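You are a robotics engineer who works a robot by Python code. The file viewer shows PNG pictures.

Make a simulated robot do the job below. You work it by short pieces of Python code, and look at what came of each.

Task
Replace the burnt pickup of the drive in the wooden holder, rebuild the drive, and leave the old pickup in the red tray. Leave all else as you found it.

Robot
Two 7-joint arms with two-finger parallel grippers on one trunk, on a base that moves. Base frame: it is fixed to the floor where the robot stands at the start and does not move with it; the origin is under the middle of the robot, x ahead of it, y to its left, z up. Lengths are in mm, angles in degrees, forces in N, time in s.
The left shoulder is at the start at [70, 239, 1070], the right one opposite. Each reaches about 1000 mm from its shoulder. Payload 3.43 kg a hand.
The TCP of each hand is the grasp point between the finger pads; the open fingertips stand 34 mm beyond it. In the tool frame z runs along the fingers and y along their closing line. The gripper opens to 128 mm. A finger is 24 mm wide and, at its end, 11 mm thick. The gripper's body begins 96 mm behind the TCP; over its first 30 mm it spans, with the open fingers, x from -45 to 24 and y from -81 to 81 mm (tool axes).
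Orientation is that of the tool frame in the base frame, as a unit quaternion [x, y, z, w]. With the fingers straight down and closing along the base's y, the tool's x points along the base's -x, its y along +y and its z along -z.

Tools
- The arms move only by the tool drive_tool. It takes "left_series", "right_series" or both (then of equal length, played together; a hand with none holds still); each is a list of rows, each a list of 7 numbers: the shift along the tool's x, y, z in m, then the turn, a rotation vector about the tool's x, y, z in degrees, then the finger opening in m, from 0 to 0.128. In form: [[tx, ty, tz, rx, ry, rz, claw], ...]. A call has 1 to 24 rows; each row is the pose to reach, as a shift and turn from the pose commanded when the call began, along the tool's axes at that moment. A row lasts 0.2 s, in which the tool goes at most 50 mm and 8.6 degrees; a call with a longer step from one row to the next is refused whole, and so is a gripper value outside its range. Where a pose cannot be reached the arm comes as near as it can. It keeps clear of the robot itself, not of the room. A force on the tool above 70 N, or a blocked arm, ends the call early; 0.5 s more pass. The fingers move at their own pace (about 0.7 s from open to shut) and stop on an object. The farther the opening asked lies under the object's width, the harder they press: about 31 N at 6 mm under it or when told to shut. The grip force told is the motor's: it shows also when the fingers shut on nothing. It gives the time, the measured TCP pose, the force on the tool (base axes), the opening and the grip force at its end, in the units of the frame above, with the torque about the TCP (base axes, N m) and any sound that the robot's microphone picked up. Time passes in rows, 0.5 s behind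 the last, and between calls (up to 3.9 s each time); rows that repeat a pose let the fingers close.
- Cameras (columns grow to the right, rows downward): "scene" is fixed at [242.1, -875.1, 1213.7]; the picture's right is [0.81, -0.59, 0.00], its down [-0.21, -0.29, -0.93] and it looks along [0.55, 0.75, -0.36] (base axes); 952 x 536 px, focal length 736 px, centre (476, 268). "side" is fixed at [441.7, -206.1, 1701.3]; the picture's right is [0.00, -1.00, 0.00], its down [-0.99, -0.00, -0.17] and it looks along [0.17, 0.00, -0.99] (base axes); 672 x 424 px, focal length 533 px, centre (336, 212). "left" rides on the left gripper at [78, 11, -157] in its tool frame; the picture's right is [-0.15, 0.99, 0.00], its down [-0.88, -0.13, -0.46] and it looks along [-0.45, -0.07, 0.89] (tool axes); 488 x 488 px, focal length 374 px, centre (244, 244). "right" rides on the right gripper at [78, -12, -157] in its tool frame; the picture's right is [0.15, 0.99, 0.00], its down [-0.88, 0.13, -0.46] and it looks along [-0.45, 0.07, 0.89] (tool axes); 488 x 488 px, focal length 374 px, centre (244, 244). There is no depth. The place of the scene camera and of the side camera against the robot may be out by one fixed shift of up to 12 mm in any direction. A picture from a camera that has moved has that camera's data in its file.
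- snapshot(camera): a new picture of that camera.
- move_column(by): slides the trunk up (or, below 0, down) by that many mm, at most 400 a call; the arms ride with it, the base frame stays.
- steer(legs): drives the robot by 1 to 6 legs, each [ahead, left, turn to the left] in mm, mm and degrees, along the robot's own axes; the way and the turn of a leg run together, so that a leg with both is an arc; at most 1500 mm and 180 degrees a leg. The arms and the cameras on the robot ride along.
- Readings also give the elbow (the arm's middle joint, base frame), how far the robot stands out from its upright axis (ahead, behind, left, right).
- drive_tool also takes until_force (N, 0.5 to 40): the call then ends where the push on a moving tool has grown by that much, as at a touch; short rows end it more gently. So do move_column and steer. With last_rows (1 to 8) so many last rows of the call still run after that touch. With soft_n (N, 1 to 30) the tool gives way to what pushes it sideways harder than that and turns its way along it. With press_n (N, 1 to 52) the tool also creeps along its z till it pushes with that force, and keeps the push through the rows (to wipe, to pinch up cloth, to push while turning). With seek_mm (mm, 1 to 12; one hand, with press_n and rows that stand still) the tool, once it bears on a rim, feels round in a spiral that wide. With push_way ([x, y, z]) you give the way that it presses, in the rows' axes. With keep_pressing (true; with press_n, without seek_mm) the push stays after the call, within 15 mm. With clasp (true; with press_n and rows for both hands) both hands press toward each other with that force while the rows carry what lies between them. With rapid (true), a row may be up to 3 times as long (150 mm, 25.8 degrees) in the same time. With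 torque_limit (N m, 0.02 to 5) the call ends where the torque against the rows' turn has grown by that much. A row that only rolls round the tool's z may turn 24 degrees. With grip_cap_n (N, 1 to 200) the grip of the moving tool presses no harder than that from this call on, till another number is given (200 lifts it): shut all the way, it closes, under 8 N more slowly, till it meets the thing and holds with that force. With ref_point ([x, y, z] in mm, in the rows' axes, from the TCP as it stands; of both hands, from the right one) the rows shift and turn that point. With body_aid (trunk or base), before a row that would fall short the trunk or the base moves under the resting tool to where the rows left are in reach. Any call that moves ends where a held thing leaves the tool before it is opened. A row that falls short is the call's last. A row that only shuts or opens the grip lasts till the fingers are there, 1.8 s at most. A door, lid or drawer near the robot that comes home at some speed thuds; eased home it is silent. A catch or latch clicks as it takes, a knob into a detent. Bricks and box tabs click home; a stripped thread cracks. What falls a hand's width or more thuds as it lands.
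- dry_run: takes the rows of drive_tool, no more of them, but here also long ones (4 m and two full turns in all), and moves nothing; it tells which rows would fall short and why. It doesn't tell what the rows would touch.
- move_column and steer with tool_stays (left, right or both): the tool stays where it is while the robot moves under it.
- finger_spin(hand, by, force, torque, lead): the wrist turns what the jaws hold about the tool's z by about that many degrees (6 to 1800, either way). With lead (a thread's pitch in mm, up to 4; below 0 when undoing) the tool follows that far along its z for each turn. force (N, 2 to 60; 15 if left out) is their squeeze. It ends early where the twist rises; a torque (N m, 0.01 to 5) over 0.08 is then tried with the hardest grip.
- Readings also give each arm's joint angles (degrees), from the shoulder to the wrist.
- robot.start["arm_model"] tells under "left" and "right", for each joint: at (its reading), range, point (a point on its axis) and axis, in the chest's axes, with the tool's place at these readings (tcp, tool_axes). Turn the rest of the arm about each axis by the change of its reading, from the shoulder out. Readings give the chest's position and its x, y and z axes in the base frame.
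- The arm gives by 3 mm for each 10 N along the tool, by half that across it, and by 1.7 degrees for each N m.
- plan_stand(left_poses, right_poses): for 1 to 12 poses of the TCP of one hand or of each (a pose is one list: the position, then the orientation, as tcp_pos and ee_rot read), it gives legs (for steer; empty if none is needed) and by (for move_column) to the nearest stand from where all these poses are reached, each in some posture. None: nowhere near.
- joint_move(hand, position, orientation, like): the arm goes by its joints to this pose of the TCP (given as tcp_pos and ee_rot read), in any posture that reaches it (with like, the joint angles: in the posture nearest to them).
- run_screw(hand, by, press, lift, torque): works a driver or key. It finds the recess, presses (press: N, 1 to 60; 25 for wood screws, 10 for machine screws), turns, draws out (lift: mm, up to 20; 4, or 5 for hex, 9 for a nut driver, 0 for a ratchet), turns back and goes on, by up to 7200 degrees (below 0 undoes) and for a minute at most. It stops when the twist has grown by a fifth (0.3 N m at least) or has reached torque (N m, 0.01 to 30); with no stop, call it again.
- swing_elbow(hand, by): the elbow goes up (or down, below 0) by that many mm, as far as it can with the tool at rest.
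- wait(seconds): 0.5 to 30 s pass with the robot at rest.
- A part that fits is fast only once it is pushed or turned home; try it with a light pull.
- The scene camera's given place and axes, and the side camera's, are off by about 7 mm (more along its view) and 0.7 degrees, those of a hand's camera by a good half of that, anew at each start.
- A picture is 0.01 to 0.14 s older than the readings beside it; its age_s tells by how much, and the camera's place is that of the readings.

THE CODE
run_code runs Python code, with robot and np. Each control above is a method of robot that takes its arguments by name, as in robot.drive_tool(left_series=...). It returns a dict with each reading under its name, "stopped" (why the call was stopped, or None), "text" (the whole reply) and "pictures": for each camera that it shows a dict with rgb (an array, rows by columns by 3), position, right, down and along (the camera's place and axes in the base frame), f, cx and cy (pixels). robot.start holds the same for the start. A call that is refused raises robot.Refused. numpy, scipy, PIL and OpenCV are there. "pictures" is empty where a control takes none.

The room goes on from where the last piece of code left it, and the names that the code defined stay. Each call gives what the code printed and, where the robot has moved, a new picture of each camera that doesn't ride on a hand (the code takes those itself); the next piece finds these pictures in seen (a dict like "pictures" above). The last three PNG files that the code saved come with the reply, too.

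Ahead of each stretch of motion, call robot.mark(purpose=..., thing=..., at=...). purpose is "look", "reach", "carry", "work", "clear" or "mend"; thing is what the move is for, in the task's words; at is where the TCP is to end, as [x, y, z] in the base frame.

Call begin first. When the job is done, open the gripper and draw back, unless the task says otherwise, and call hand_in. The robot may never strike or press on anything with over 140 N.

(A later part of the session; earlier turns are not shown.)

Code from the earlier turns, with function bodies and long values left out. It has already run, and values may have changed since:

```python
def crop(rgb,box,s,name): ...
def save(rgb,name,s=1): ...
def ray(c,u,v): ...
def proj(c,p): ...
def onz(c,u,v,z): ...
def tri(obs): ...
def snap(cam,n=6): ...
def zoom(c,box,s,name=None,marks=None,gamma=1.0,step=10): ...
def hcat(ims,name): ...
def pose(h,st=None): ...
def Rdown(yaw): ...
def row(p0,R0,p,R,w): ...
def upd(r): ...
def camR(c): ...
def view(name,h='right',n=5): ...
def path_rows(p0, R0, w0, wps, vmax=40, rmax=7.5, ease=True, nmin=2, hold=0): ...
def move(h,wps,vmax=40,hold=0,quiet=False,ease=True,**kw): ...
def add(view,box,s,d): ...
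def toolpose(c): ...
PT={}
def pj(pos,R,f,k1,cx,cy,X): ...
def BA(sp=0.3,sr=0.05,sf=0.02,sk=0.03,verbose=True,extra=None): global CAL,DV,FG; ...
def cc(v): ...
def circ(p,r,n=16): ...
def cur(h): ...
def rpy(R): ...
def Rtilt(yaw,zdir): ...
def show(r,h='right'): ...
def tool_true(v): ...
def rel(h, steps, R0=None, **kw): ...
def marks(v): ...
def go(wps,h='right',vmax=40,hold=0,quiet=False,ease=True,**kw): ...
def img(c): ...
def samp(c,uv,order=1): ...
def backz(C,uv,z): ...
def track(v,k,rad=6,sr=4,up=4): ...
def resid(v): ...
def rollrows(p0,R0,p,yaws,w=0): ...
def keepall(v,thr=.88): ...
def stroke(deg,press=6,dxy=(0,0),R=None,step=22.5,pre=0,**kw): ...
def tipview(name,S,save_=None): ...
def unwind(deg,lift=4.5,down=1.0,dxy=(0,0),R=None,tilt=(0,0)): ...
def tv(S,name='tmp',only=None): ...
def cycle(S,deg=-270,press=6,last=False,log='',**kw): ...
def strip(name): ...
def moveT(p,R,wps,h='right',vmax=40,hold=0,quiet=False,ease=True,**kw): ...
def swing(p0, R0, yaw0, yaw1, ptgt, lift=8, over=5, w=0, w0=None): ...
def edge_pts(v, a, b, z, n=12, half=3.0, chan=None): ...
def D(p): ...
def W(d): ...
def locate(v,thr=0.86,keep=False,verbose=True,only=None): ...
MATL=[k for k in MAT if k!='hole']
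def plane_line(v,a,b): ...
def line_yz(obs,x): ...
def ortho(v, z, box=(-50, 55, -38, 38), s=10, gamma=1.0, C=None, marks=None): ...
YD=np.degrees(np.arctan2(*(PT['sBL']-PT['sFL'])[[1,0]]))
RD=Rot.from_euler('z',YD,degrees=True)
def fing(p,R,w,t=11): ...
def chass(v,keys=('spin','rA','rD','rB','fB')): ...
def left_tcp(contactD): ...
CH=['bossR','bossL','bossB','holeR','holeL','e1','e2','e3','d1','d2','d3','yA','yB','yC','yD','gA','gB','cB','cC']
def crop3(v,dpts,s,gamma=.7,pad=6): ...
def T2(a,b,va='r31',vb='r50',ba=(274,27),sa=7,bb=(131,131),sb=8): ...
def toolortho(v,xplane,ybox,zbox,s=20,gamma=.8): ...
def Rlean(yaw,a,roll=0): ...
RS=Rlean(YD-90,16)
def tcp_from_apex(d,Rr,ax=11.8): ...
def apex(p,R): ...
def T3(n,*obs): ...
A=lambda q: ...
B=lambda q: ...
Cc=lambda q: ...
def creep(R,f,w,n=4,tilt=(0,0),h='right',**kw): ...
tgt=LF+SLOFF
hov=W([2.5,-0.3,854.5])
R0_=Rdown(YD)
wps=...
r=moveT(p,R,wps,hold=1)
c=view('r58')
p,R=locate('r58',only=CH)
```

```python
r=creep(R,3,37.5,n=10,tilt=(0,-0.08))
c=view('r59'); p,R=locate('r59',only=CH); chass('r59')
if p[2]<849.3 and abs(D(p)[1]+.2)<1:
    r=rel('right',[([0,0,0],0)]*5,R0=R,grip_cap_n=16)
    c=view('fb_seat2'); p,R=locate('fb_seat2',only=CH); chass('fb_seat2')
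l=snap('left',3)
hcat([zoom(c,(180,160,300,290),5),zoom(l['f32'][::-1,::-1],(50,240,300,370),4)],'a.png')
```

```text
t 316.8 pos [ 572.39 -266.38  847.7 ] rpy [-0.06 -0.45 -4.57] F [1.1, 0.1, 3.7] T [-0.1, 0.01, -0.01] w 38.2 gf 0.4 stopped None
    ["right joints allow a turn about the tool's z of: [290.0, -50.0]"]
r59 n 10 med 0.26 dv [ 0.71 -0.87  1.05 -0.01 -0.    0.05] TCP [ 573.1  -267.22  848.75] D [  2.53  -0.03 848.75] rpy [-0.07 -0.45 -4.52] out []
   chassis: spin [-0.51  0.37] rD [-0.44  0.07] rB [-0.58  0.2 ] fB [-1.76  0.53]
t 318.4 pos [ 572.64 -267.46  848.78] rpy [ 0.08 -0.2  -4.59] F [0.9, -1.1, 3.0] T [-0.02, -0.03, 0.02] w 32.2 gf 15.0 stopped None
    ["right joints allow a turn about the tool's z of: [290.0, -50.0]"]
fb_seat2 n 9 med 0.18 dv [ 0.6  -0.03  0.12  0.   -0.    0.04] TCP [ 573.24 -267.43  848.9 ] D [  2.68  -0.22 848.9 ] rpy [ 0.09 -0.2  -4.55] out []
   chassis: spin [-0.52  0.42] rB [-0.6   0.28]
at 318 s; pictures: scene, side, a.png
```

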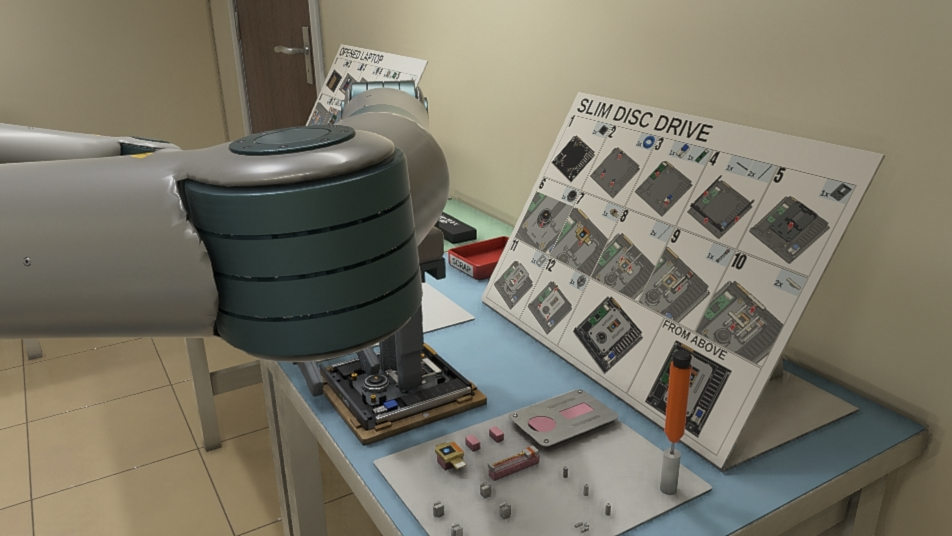

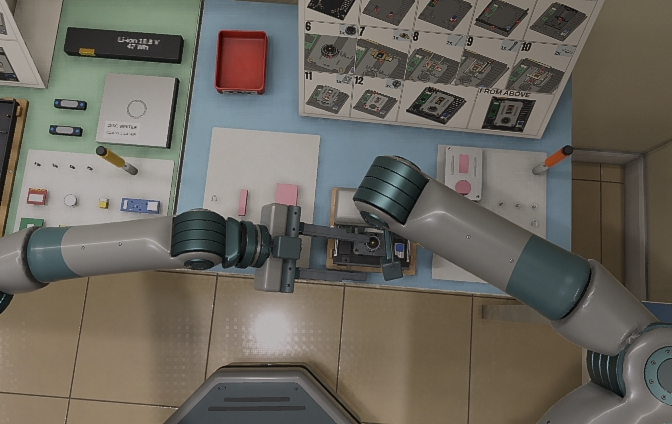

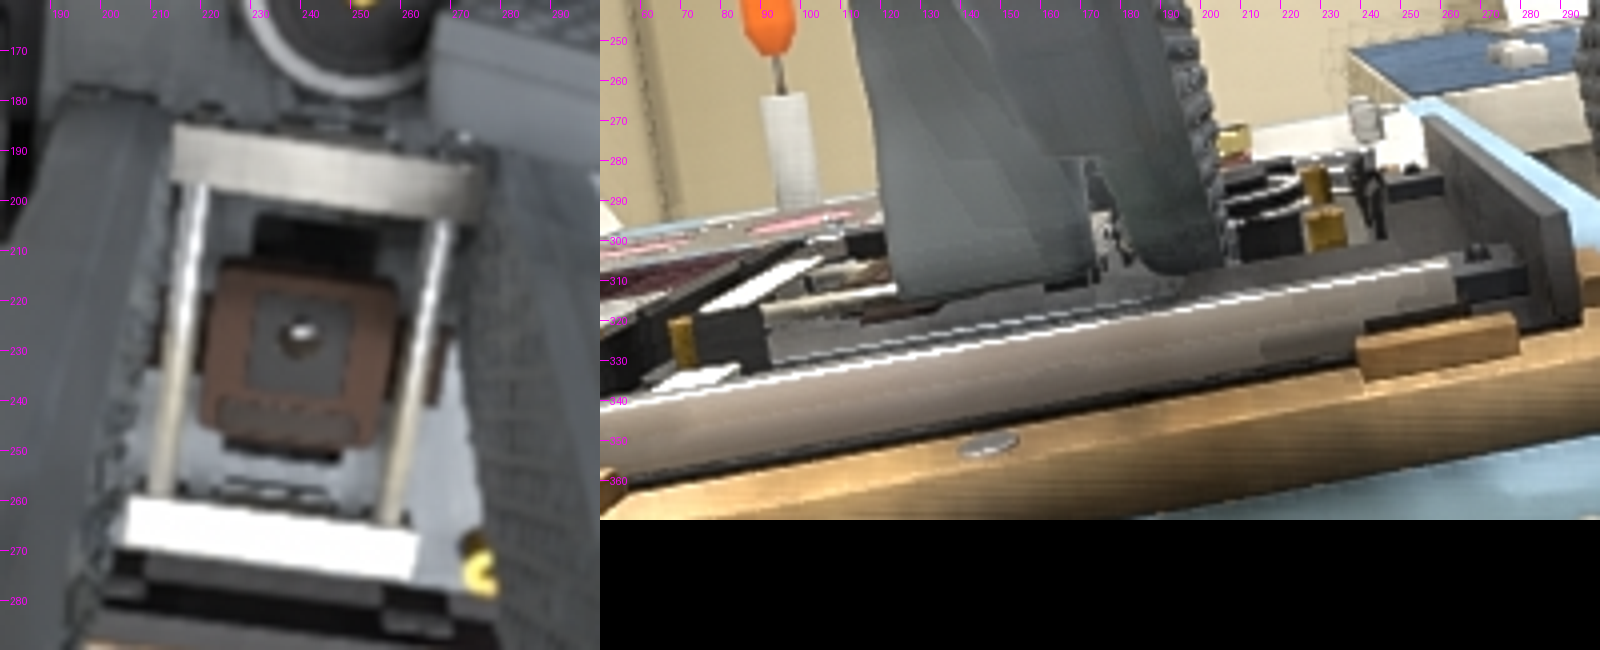

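```python
robot.mark(purpose='work',thing='front clamp bar',at=list(p+[0,0,6]))
r=rel('right',[([0,0,z],0) for z in (1.5,3,4.5,5.5)],R0=R,until_force=9)
c=view('r60'); p,R=locate('r60',only=CH); chass('r60'); print(r['left_ft_force'])
l=snap('left',3)
hcat([zoom(c,(180,160,300,290),5),zoom(l['f32'][::-1,::-1],(50,240,300,370),4)],'a.png')
```

```text
t 319.5 pos [ 573.51 -267.84  853.33] rpy [ 0.19  0.01 -4.6 ] F [-0.1, -0.3, -0.1] T [-0.02, 0.05, -0.01] w 32.2 gf 14.6 stopped None
    ["right joints allow a turn about the tool's z of: [290.0, -50.0]", 'heard: pop']
r60 n 10 med 0.28 dv [ 0.46  0.37 -0.46  0.03 -0.01  0.03] TCP [ 573.99 -267.34  852.89] D [  3.41  -0.06 852.89] rpy [ 0.22  0.   -4.57] out []
   chassis: spin [-0.59  0.48] rB [-0.73  0.37]
[-0.9, -0.4, 24.4]
at 319 s; pictures: scene, side, a.png
```

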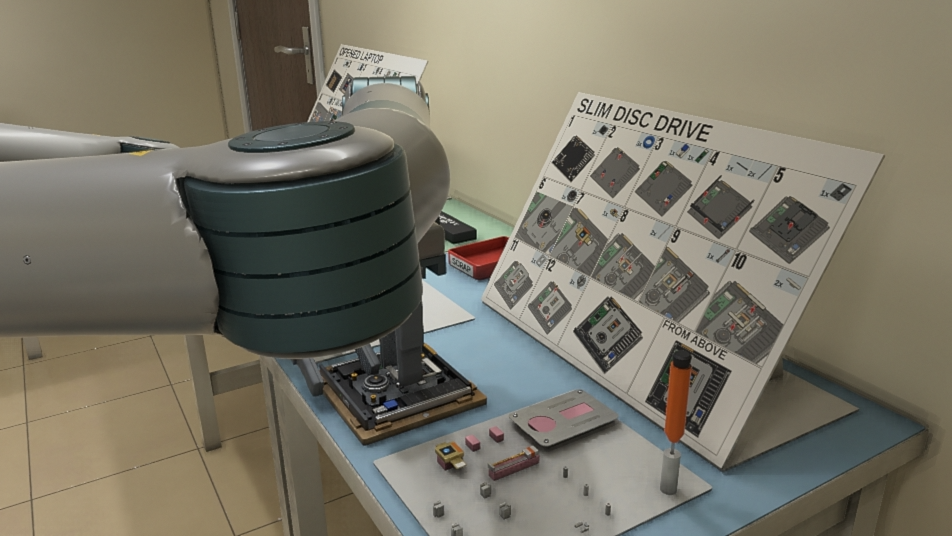

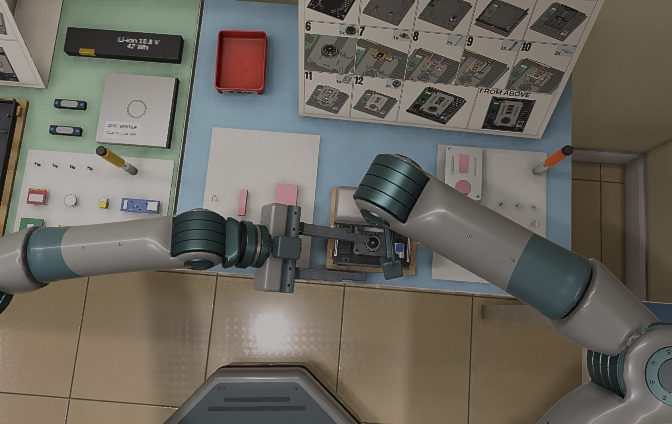

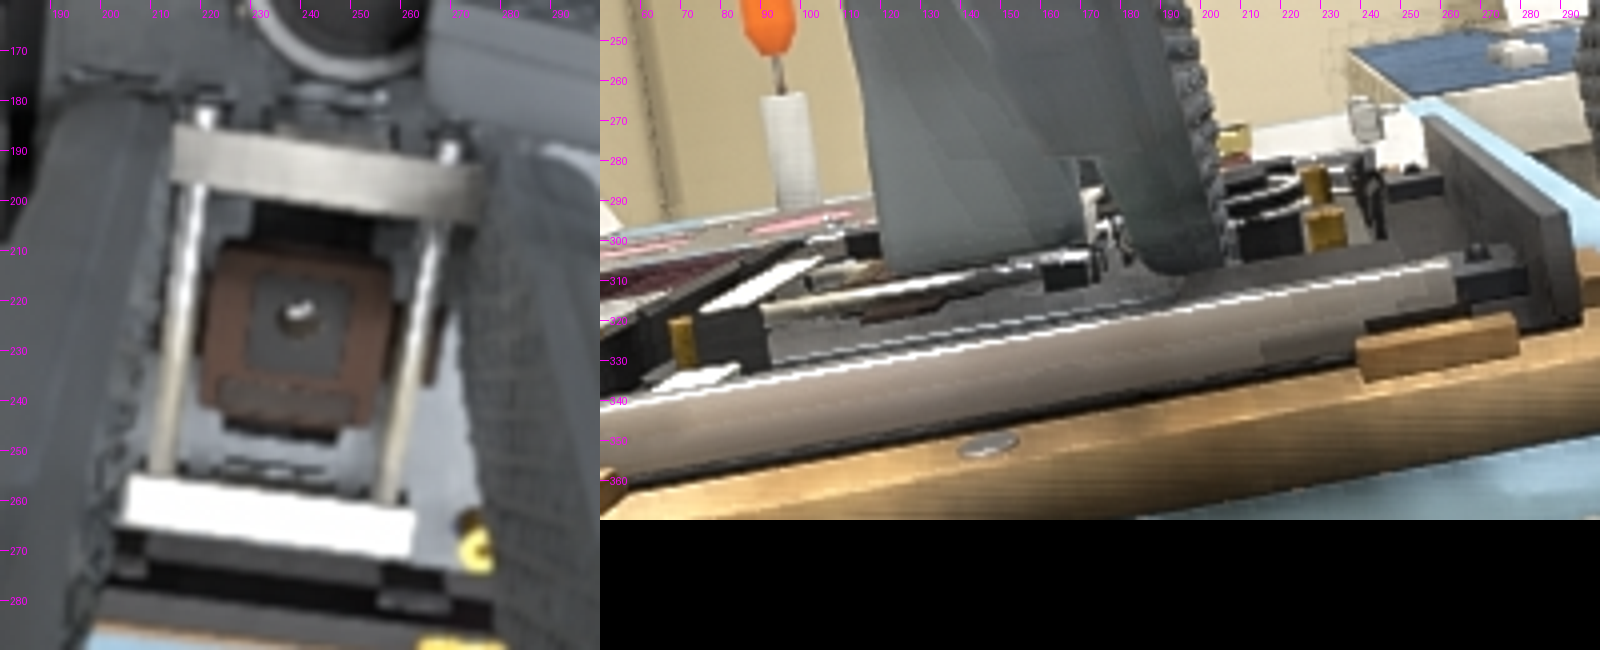

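```python
S1=np.mean([PT[k] for k in('s1A','s1B','s1C','s1D')],0); S1[2]=809.4
S2=np.mean([PT[k] for k in('s2A','s2B','s2C','s2D')],0); S2[2]=809.4
FBOFF=tool_true('fb_seat2')[0]-W([-4.7,-0.2,811.4])
tgt=S1+FBOFF; print(tgt)
robot.mark(purpose='carry',thing='front clamp bar',at=list(tgt))
wps=[(p+[0,0,8],R0_,0,8),(p+[0,-20,17],R0_,0,25),(tgt+[0,25,22],R0_,0),(tgt+[0,0,10],R0_,0,20),(tgt+[0,0,4],R0_,0,6)]
r=moveT(p,R,wps,hold=1)
c=view('r61'); p,R=locate('r61',only=MATL); off=RD.inv().apply(p-tgt); print('off',off)
save(c['rgb'],'a.png',2)
```

```text
[ 578.77 -399.83  846.9 ]
t 321.4 pos [ 578.17 -401.23  850.73] rpy [-0.55 -0.32 -5.1 ] F [0.1, -0.4, -0.3] T [-0.02, 0.0, 0.0] w 32.2 gf 15.3 stopped None
    ["right joints allow a turn about the tool's z of: [300.0, -30.0]"]
r61 n 4 med 0.16 dv [-1.33  0.91  0.76  0.02  0.01 -0.  ] TCP [ 576.81 -400.27  851.48] D [  17.41 -132.29  851.48] rpy [-0.53 -0.31 -5.1 ] out ['s2B']
off [-1.92 -0.6   4.57]
at 321 s; pictures: scene, side, a.png
```

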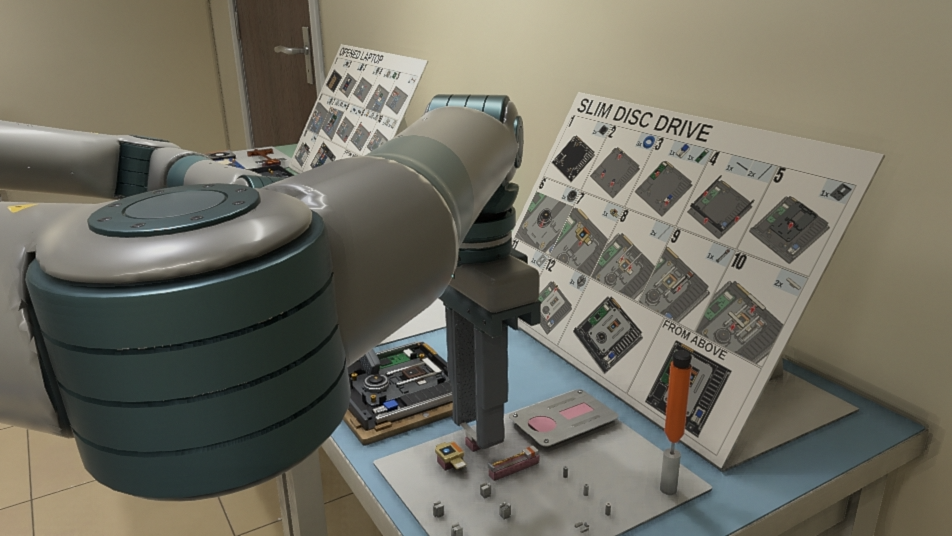

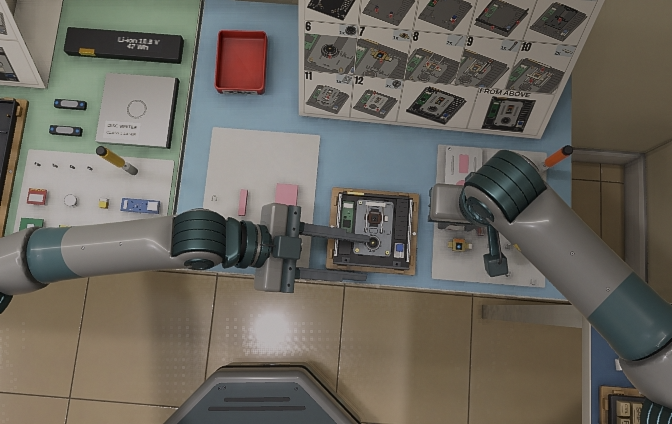

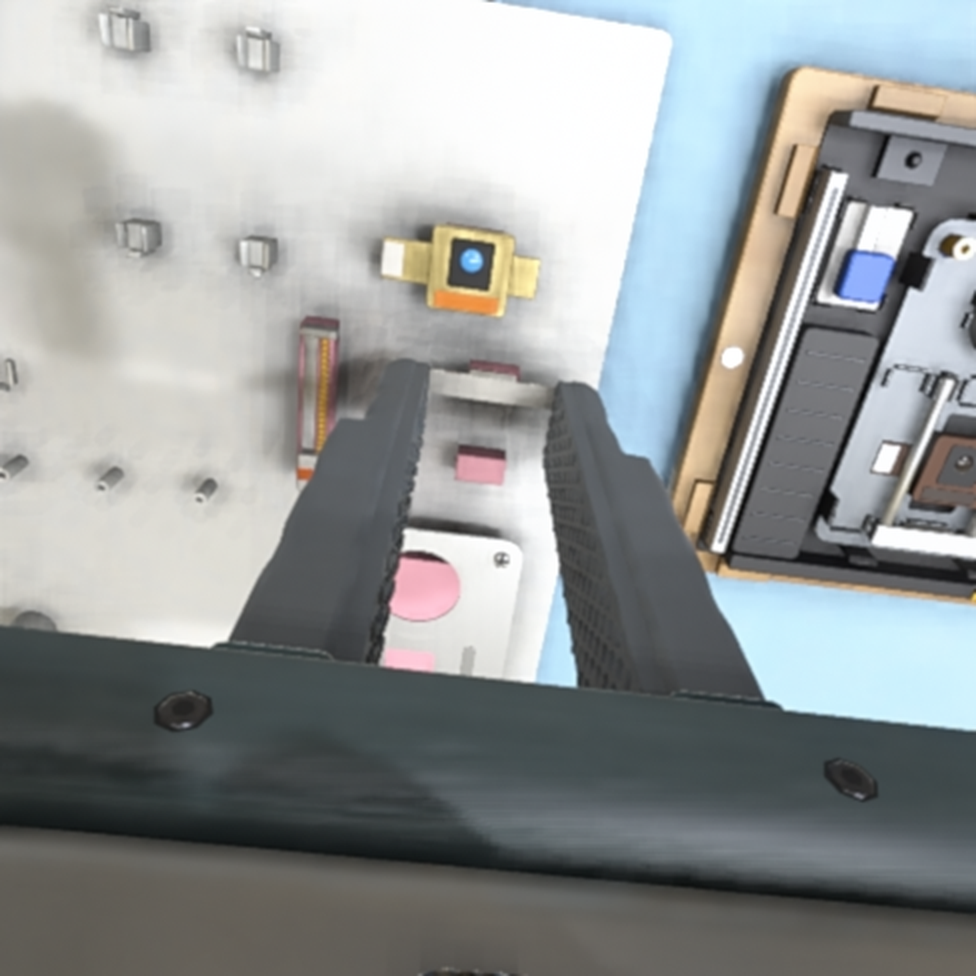

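```python
mk=[proj(cc('r61'),PT[k]) for k in MATL]
zoom(c,(30,0,350,260),4.5,'a.png',marks=mk,gamma=1.6)
r=creep(R,3,0,n=8,tilt=(0.4,0.12))
c=view('fb_pad'); p,R=locate('fb_pad',only=MATL); print('off',RD.inv().apply(p-tgt), r.get('right_mean force'))
zoom(c,(180,100,310,260),7,'b.png',gamma=1.2)
```

```text
t 323.1 pos [ 579.09 -400.56  846.14] rpy [-0.52 -0.32 -5.12] F [-1.0, -0.9, 3.1] T [-0.01, 0.04, 0.03] w 32.2 gf 15.4 stopped None
    ["right joints allow a turn about the tool's z of: [300.0, -30.0]"]
fb_pad n 6 med 0.8 dv [-0.12  0.56  1.15  0.01 -0.01 -0.14] TCP [ 579.02 -400.16  847.32] D [  19.6  -132.    847.32] rpy [-0.5  -0.34 -5.26] out ['s2A', 's2B', 's2D']
off [ 0.28 -0.31  0.41] [-0.18, -0.16, 0.87]
at 323 s; pictures: scene, side, a.png, b.png
```

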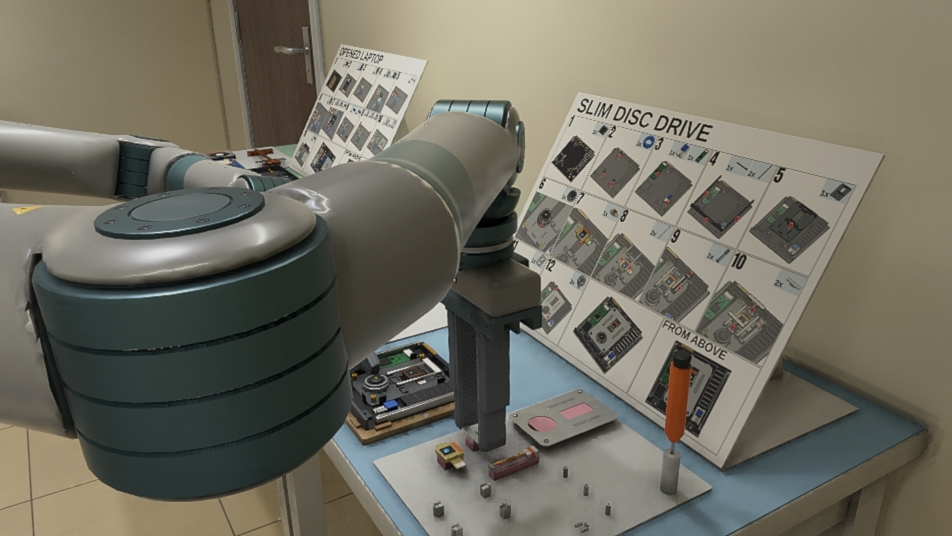

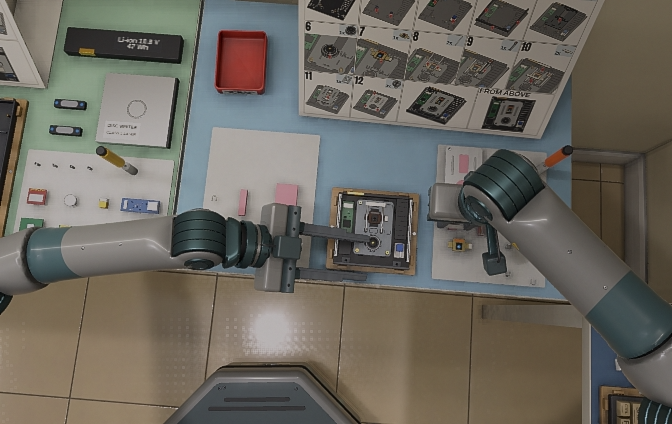

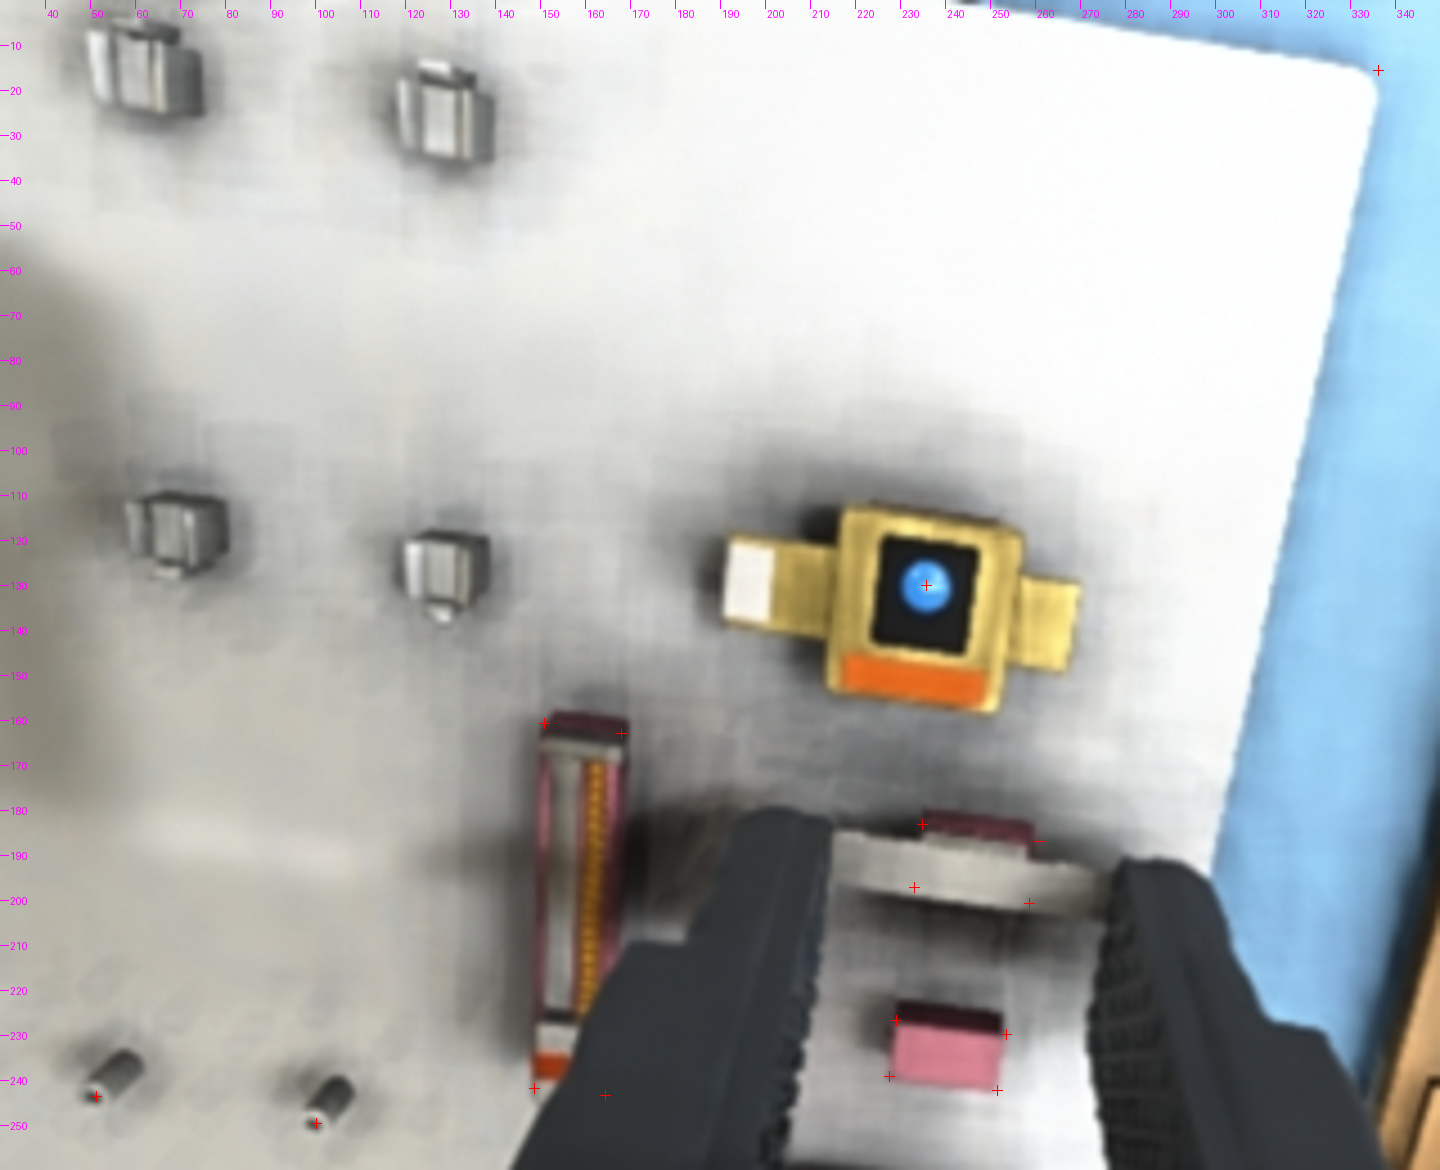

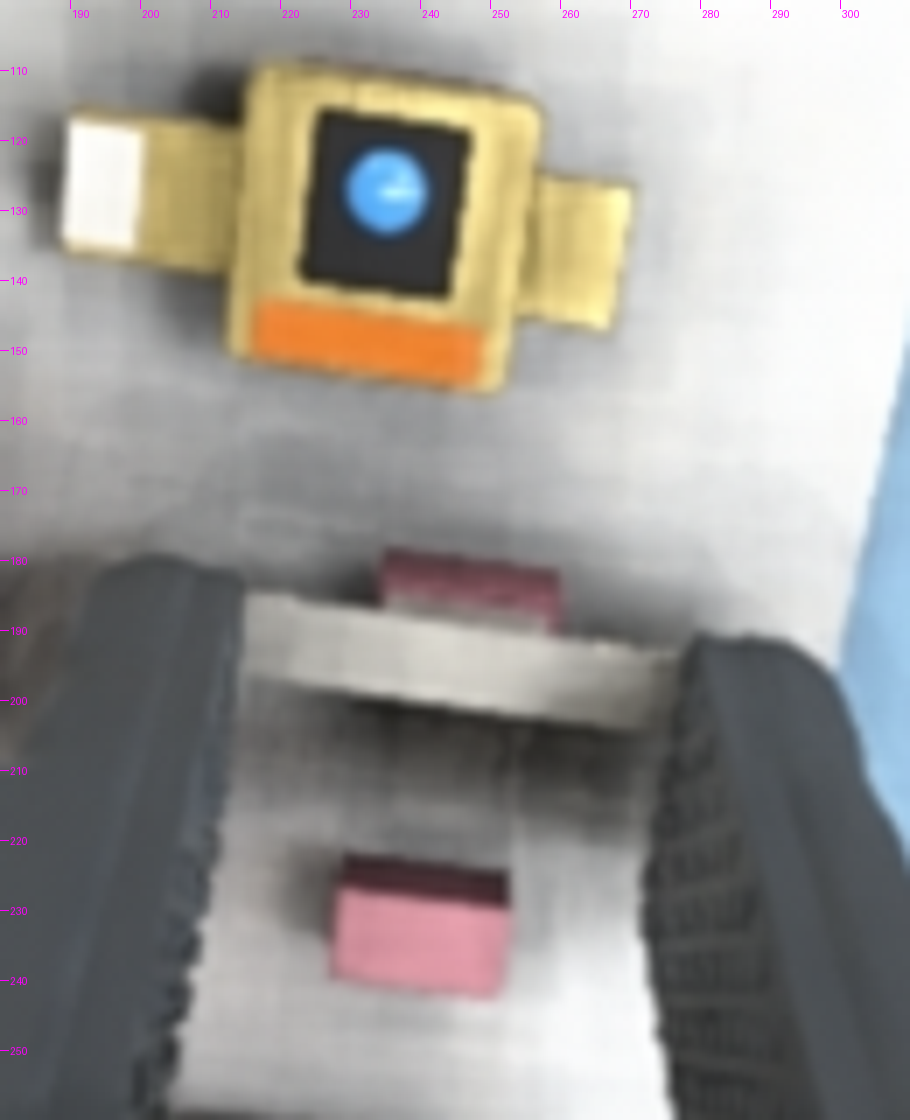

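```python
add('r61',(30,0),4.5,dict(s2A=(896,1021),s2B=(1004,1034),s2C=(996,1089),s2D=(890,1077),lens=(926,585),p2=(96,1096),p3=(316,1123),mB=(1378,70)))
hcat([ortho('r56',817.3,box=(20,56,-38,38),s=10,gamma=.7),ortho('r58',817.3,box=(20,56,-38,38),s=10,gamma=.7)],'a.png')
hcat([ortho('r56',818.7,box=(20,56,-38,38),s=10,gamma=.5),ortho('r50',818.7,box=(20,56,-38,38),s=10,gamma=.5)],'b.png')
hcat([ortho('r56',817.3,box=(28,50,8,36),s=25,gamma=1),ortho('r44',817.3,box=(28,50,8,36),s=25,gamma=1)],'c.png')
print(D(PT['bossB']))
```

```text
[ 40.21  24.92 817.43]
at 323 s; pictures: a.png, b.png, c.png
```

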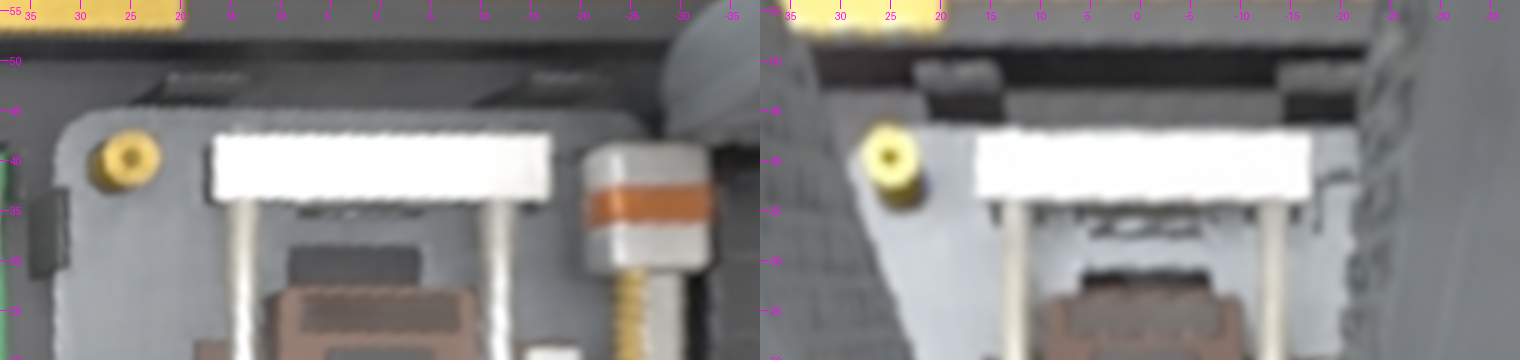

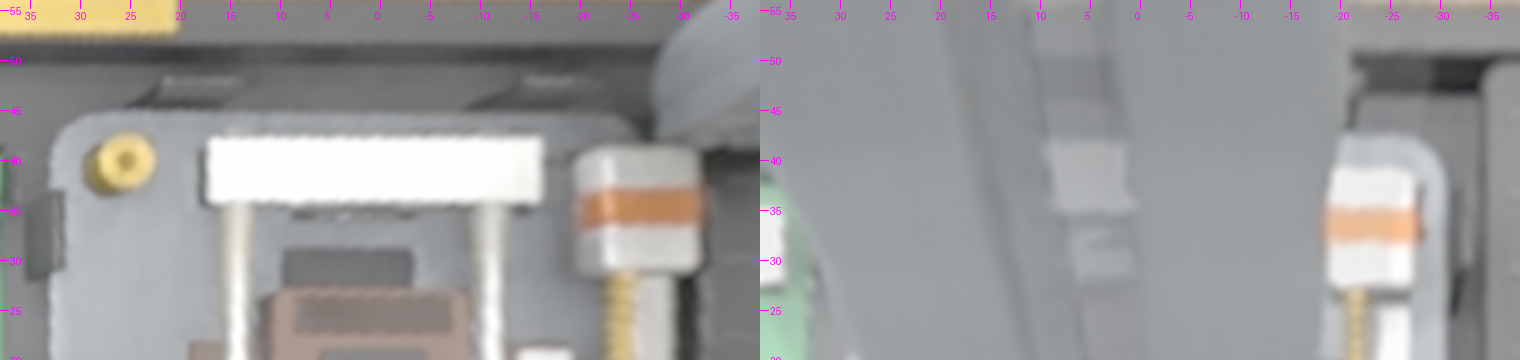

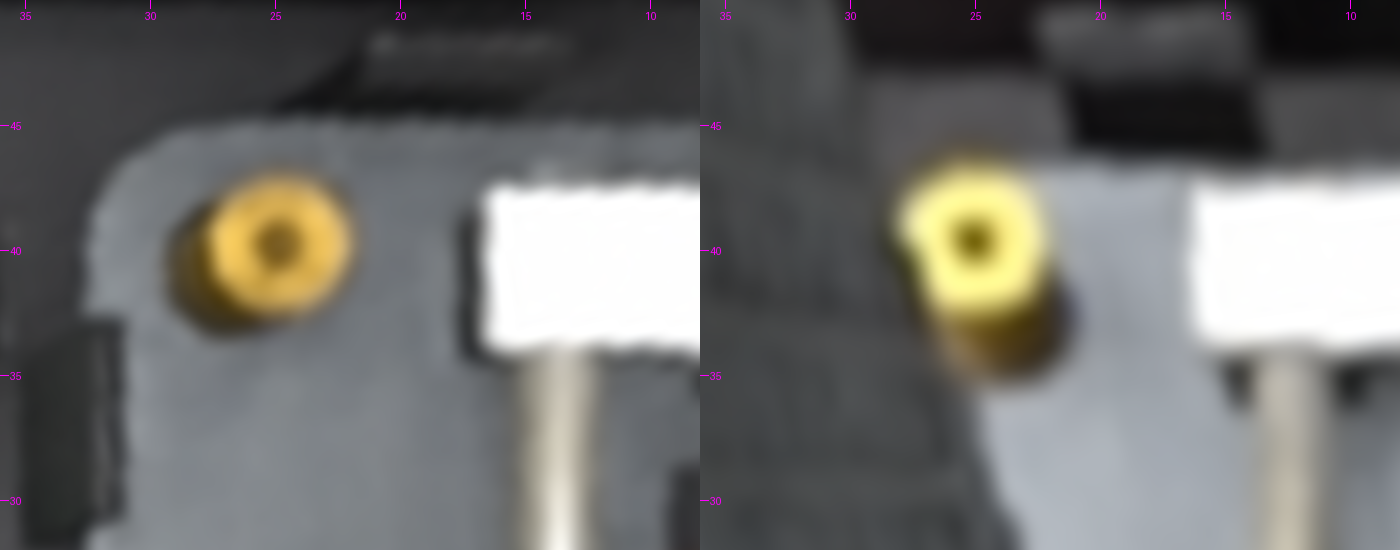

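```python
robot.mark(purpose='clear',thing='front clamp bar',at=list(p+[0,0,12]))
r=rel('right',[([0,0,0],39)]*2,R0=R)
c=view('fb_rel',n=3); p,R=locate('fb_rel',only=MATL)
zoom(c,(180,140,310,260),7,'a.png',gamma=1.2)
RB=Rdown(YD+8); RBP=W([28.28,-1.48,848.8]); hov=RBP+[0,0,6]
robot.mark(purpose='reach',thing='rear clamp bar',at=list(RBP))
wps=[(p+[0,0,9],R0_,39,8),(p+[3,25,22],R0_,39),(hov+[0,-25,14],RB,35.2),(hov+[0,0,5],RB,35.2,18),(hov,RB,35.2,4)]
r=moveT(p,R,wps,hold=1)
c=view('r62'); p,R=locate('r62',only=CH); chass('r62'); print('off',RD.inv().apply(p-RBP))
zoom(c,(175,130,315,260),8,'b.png',gamma=.7,marks=[proj(cc('r62'),q+[0,0,-3]) for q in fing(p,R,r['right_grip_width'])])
```

```text
t 323.9 pos [ 579.42 -400.77  845.31] rpy [-0.48 -0.3  -5.06] F [0.6, 0.5, -0.4] T [-0.02, 0.04, -0.01] w 38.9 gf 0.1 stopped None
    ["right joints allow a turn about the tool's z of: [300.0, -30.0]"]
fb_rel n 8 med 0.28 dv [-0.69  0.85  0.54 -0.03  0.01 -0.1 ] TCP [ 578.73 -400.14  845.85] D [  19.3  -132.    845.85] rpy [-0.51 -0.29 -5.16] out []
t 326.1 pos [ 599.22 -270.43  854.77] rpy [0.37 0.16 3.25] F [0.0, -0.8, 0.1] T [-0.01, -0.01, 0.0] w 35.6 gf 0.0 stopped None
    ["right joints allow a turn about the tool's z of: [300.0, -40.0]"]
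r62 n 12 med 0.25 dv [0.45 0.23 0.58 0.02 0.01 0.08] TCP [ 599.62 -270.02  855.34] D [ 29.18  -0.58 855.34] rpy [0.4  0.17 3.33] out []
   chassis: spin [-0.16  0.12]
off [0.9  0.9  6.54]
at 326 s; pictures: scene, side, a.png, b.png
```

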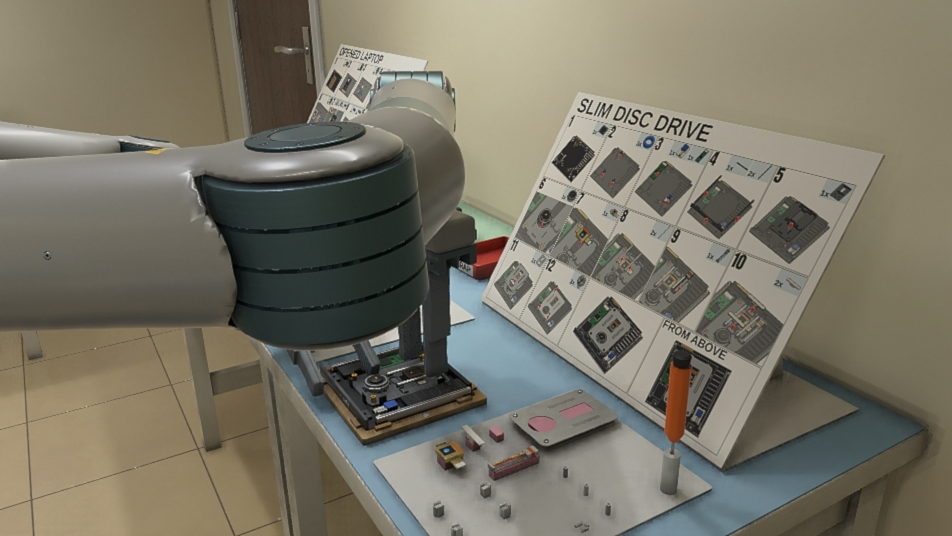

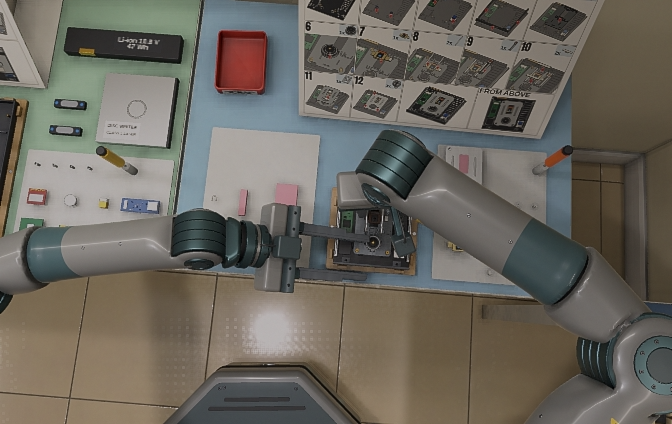

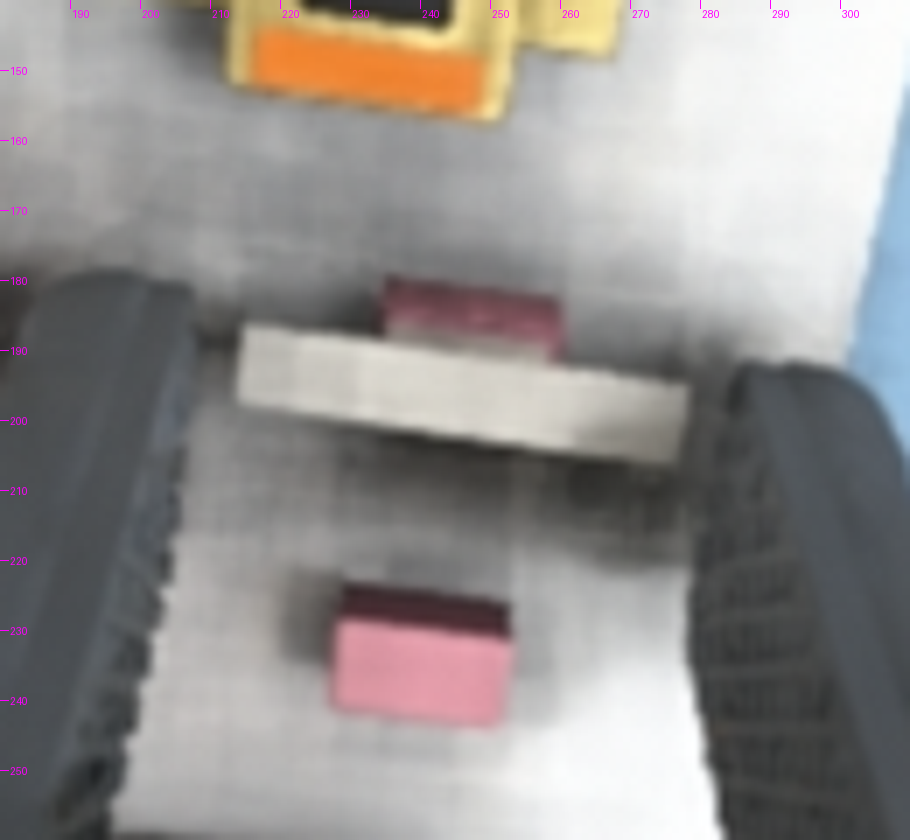

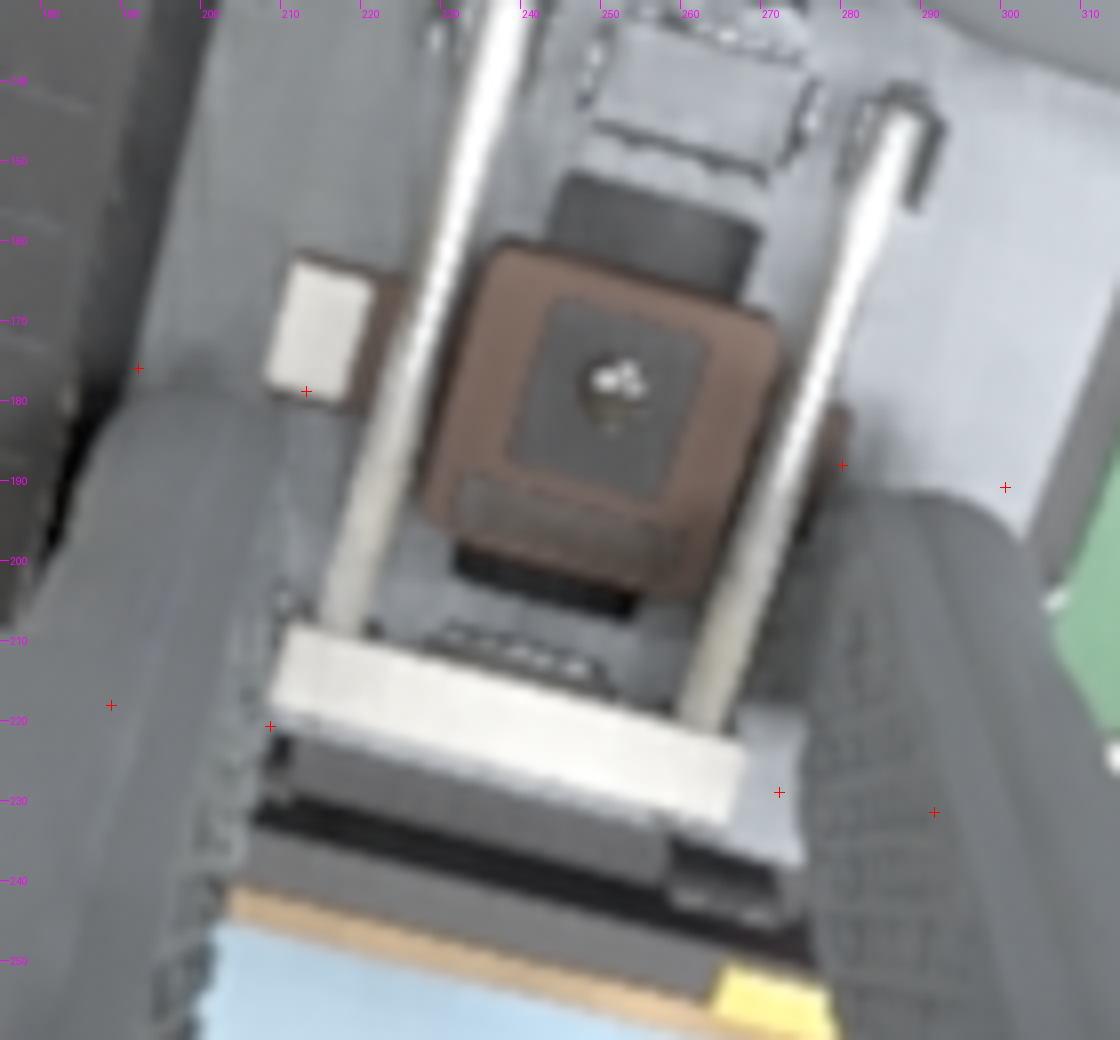

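```python
def tipoff(p,R,pt,Rt): return RD.inv().apply((p+R.apply([0,0,34]))-(pt+Rt.apply([0,0,34])))
o=tipoff(p,R,RBP,RB); print(o)
r=creep(R,3,35.2,n=5,tilt=(-o[0]/3.2,-o[1]/3.2))
c=view('r63'); p,R=locate('r63',only=CH); o=tipoff(p,R,RBP,RB); print('off',o)
if np.abs(o[:2]).max()<0.5:
    r=creep(R,3,35.2,n=8,tilt=(-o[0]/o[2],-o[1]/o[2]))
    c=view('r64'); p,R=locate('r64',only=CH); chass('r64'); o=tipoff(p,R,RBP,RB); print('off',o)
l=snap('left',3)
hcat([zoom(c,(180,140,300,260),5),zoom(l['f32'][::-1,::-1],(30,250,200,360),5,gamma=.7)],'a.png')
```

```text
[0.77 1.11 6.54]
t 327.5 pos [ 597.12 -271.88  849.89] rpy [0.29 0.27 3.25] F [-0.4, 0.6, 0.9] T [0.02, 0.02, -0.01] w 35.6 gf 0.6 stopped None
    ["right joints allow a turn about the tool's z of: [300.0, -40.0]"]
r63 n 12 med 0.26 dv [ 0.94  0.25 -0.28  0.02  0.    0.09] TCP [ 598.02 -271.45  849.61] D [ 27.71  -2.15 849.61] rpy [0.31 0.28 3.34] out []
off [-0.75 -0.51  0.81]
at 327 s; pictures: scene, side, a.png
```

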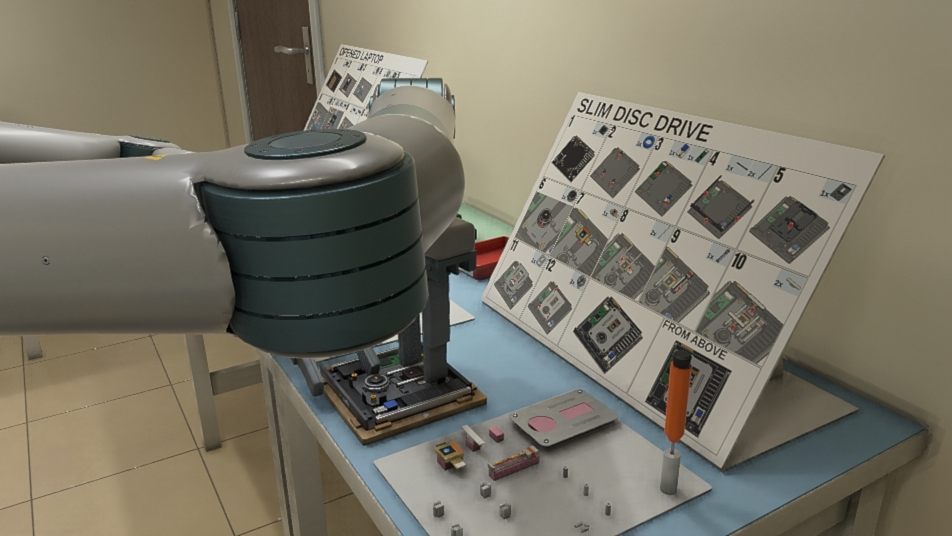

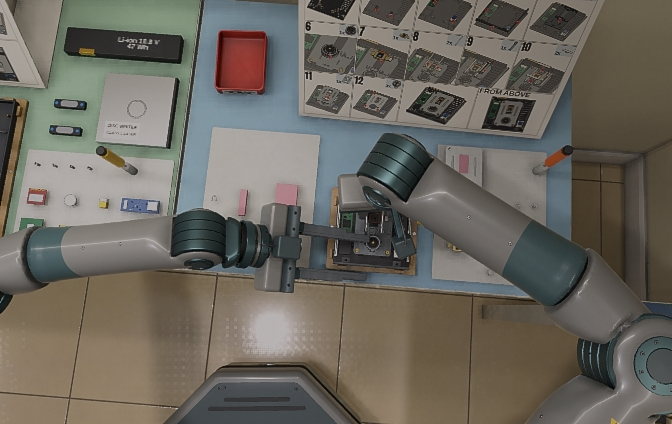

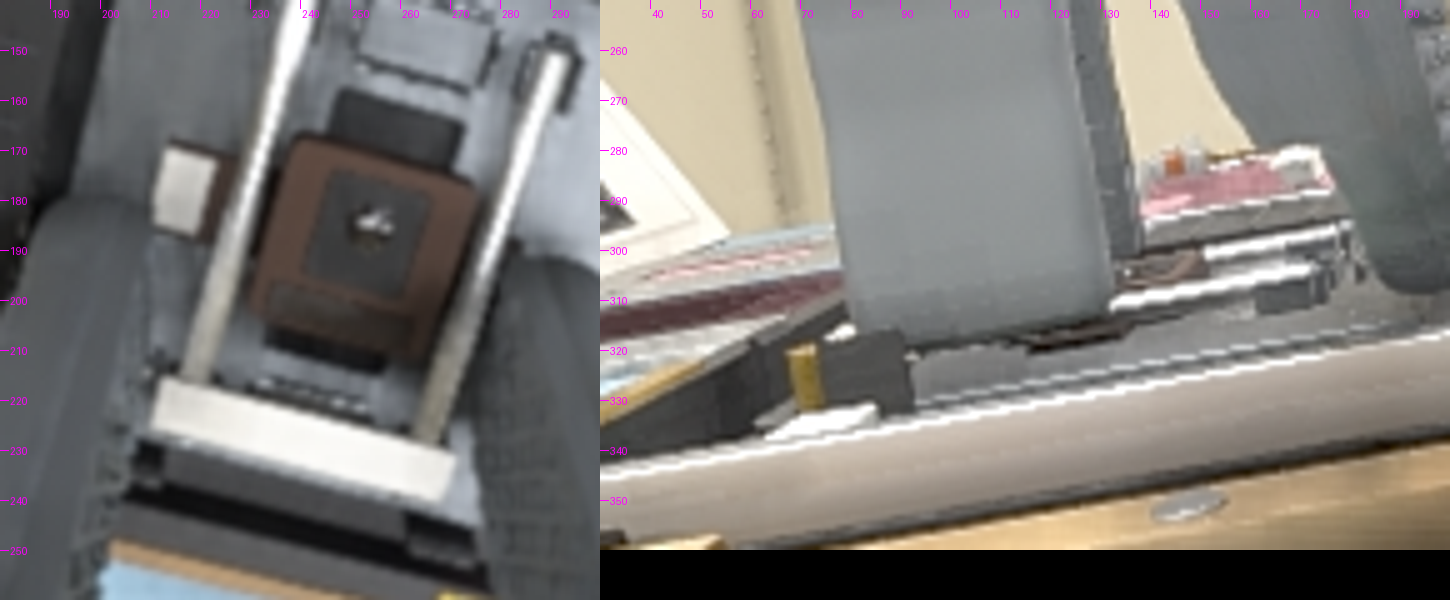

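```python
r=creep(R,2.5,35.2,n=4,tilt=(1.0,0.3))
c=view('r64'); p,R=locate('r64',only=CH); o=tipoff(p,R,RBP,RB); print('off',o)
l=snap('left',3)
hcat([zoom(c,(190,180,300,260),8),zoom(l['f32'][::-1,::-1],(30,250,200,360),4,gamma=.7)],'a.png')
```

```text
t 328.4 pos [ 598.16 -271.25  849.46] rpy [0.27 0.22 3.3 ] F [-1.4, -0.6, 1.8] T [-0.09, -0.01, -0.03] w 35.6 gf 0.1 stopped None
    ["right joints allow a turn about the tool's z of: [300.0, -40.0]"]
r64 n 12 med 0.32 dv [ 0.37 -0.02 -0.53  0.01  0.01 -0.01] TCP [ 598.52 -271.26  848.92] D [ 28.19  -1.91 848.92] rpy [0.28 0.22 3.29] out []
off [-0.25 -0.28  0.12]
at 328 s; pictures: scene, side, a.png
```

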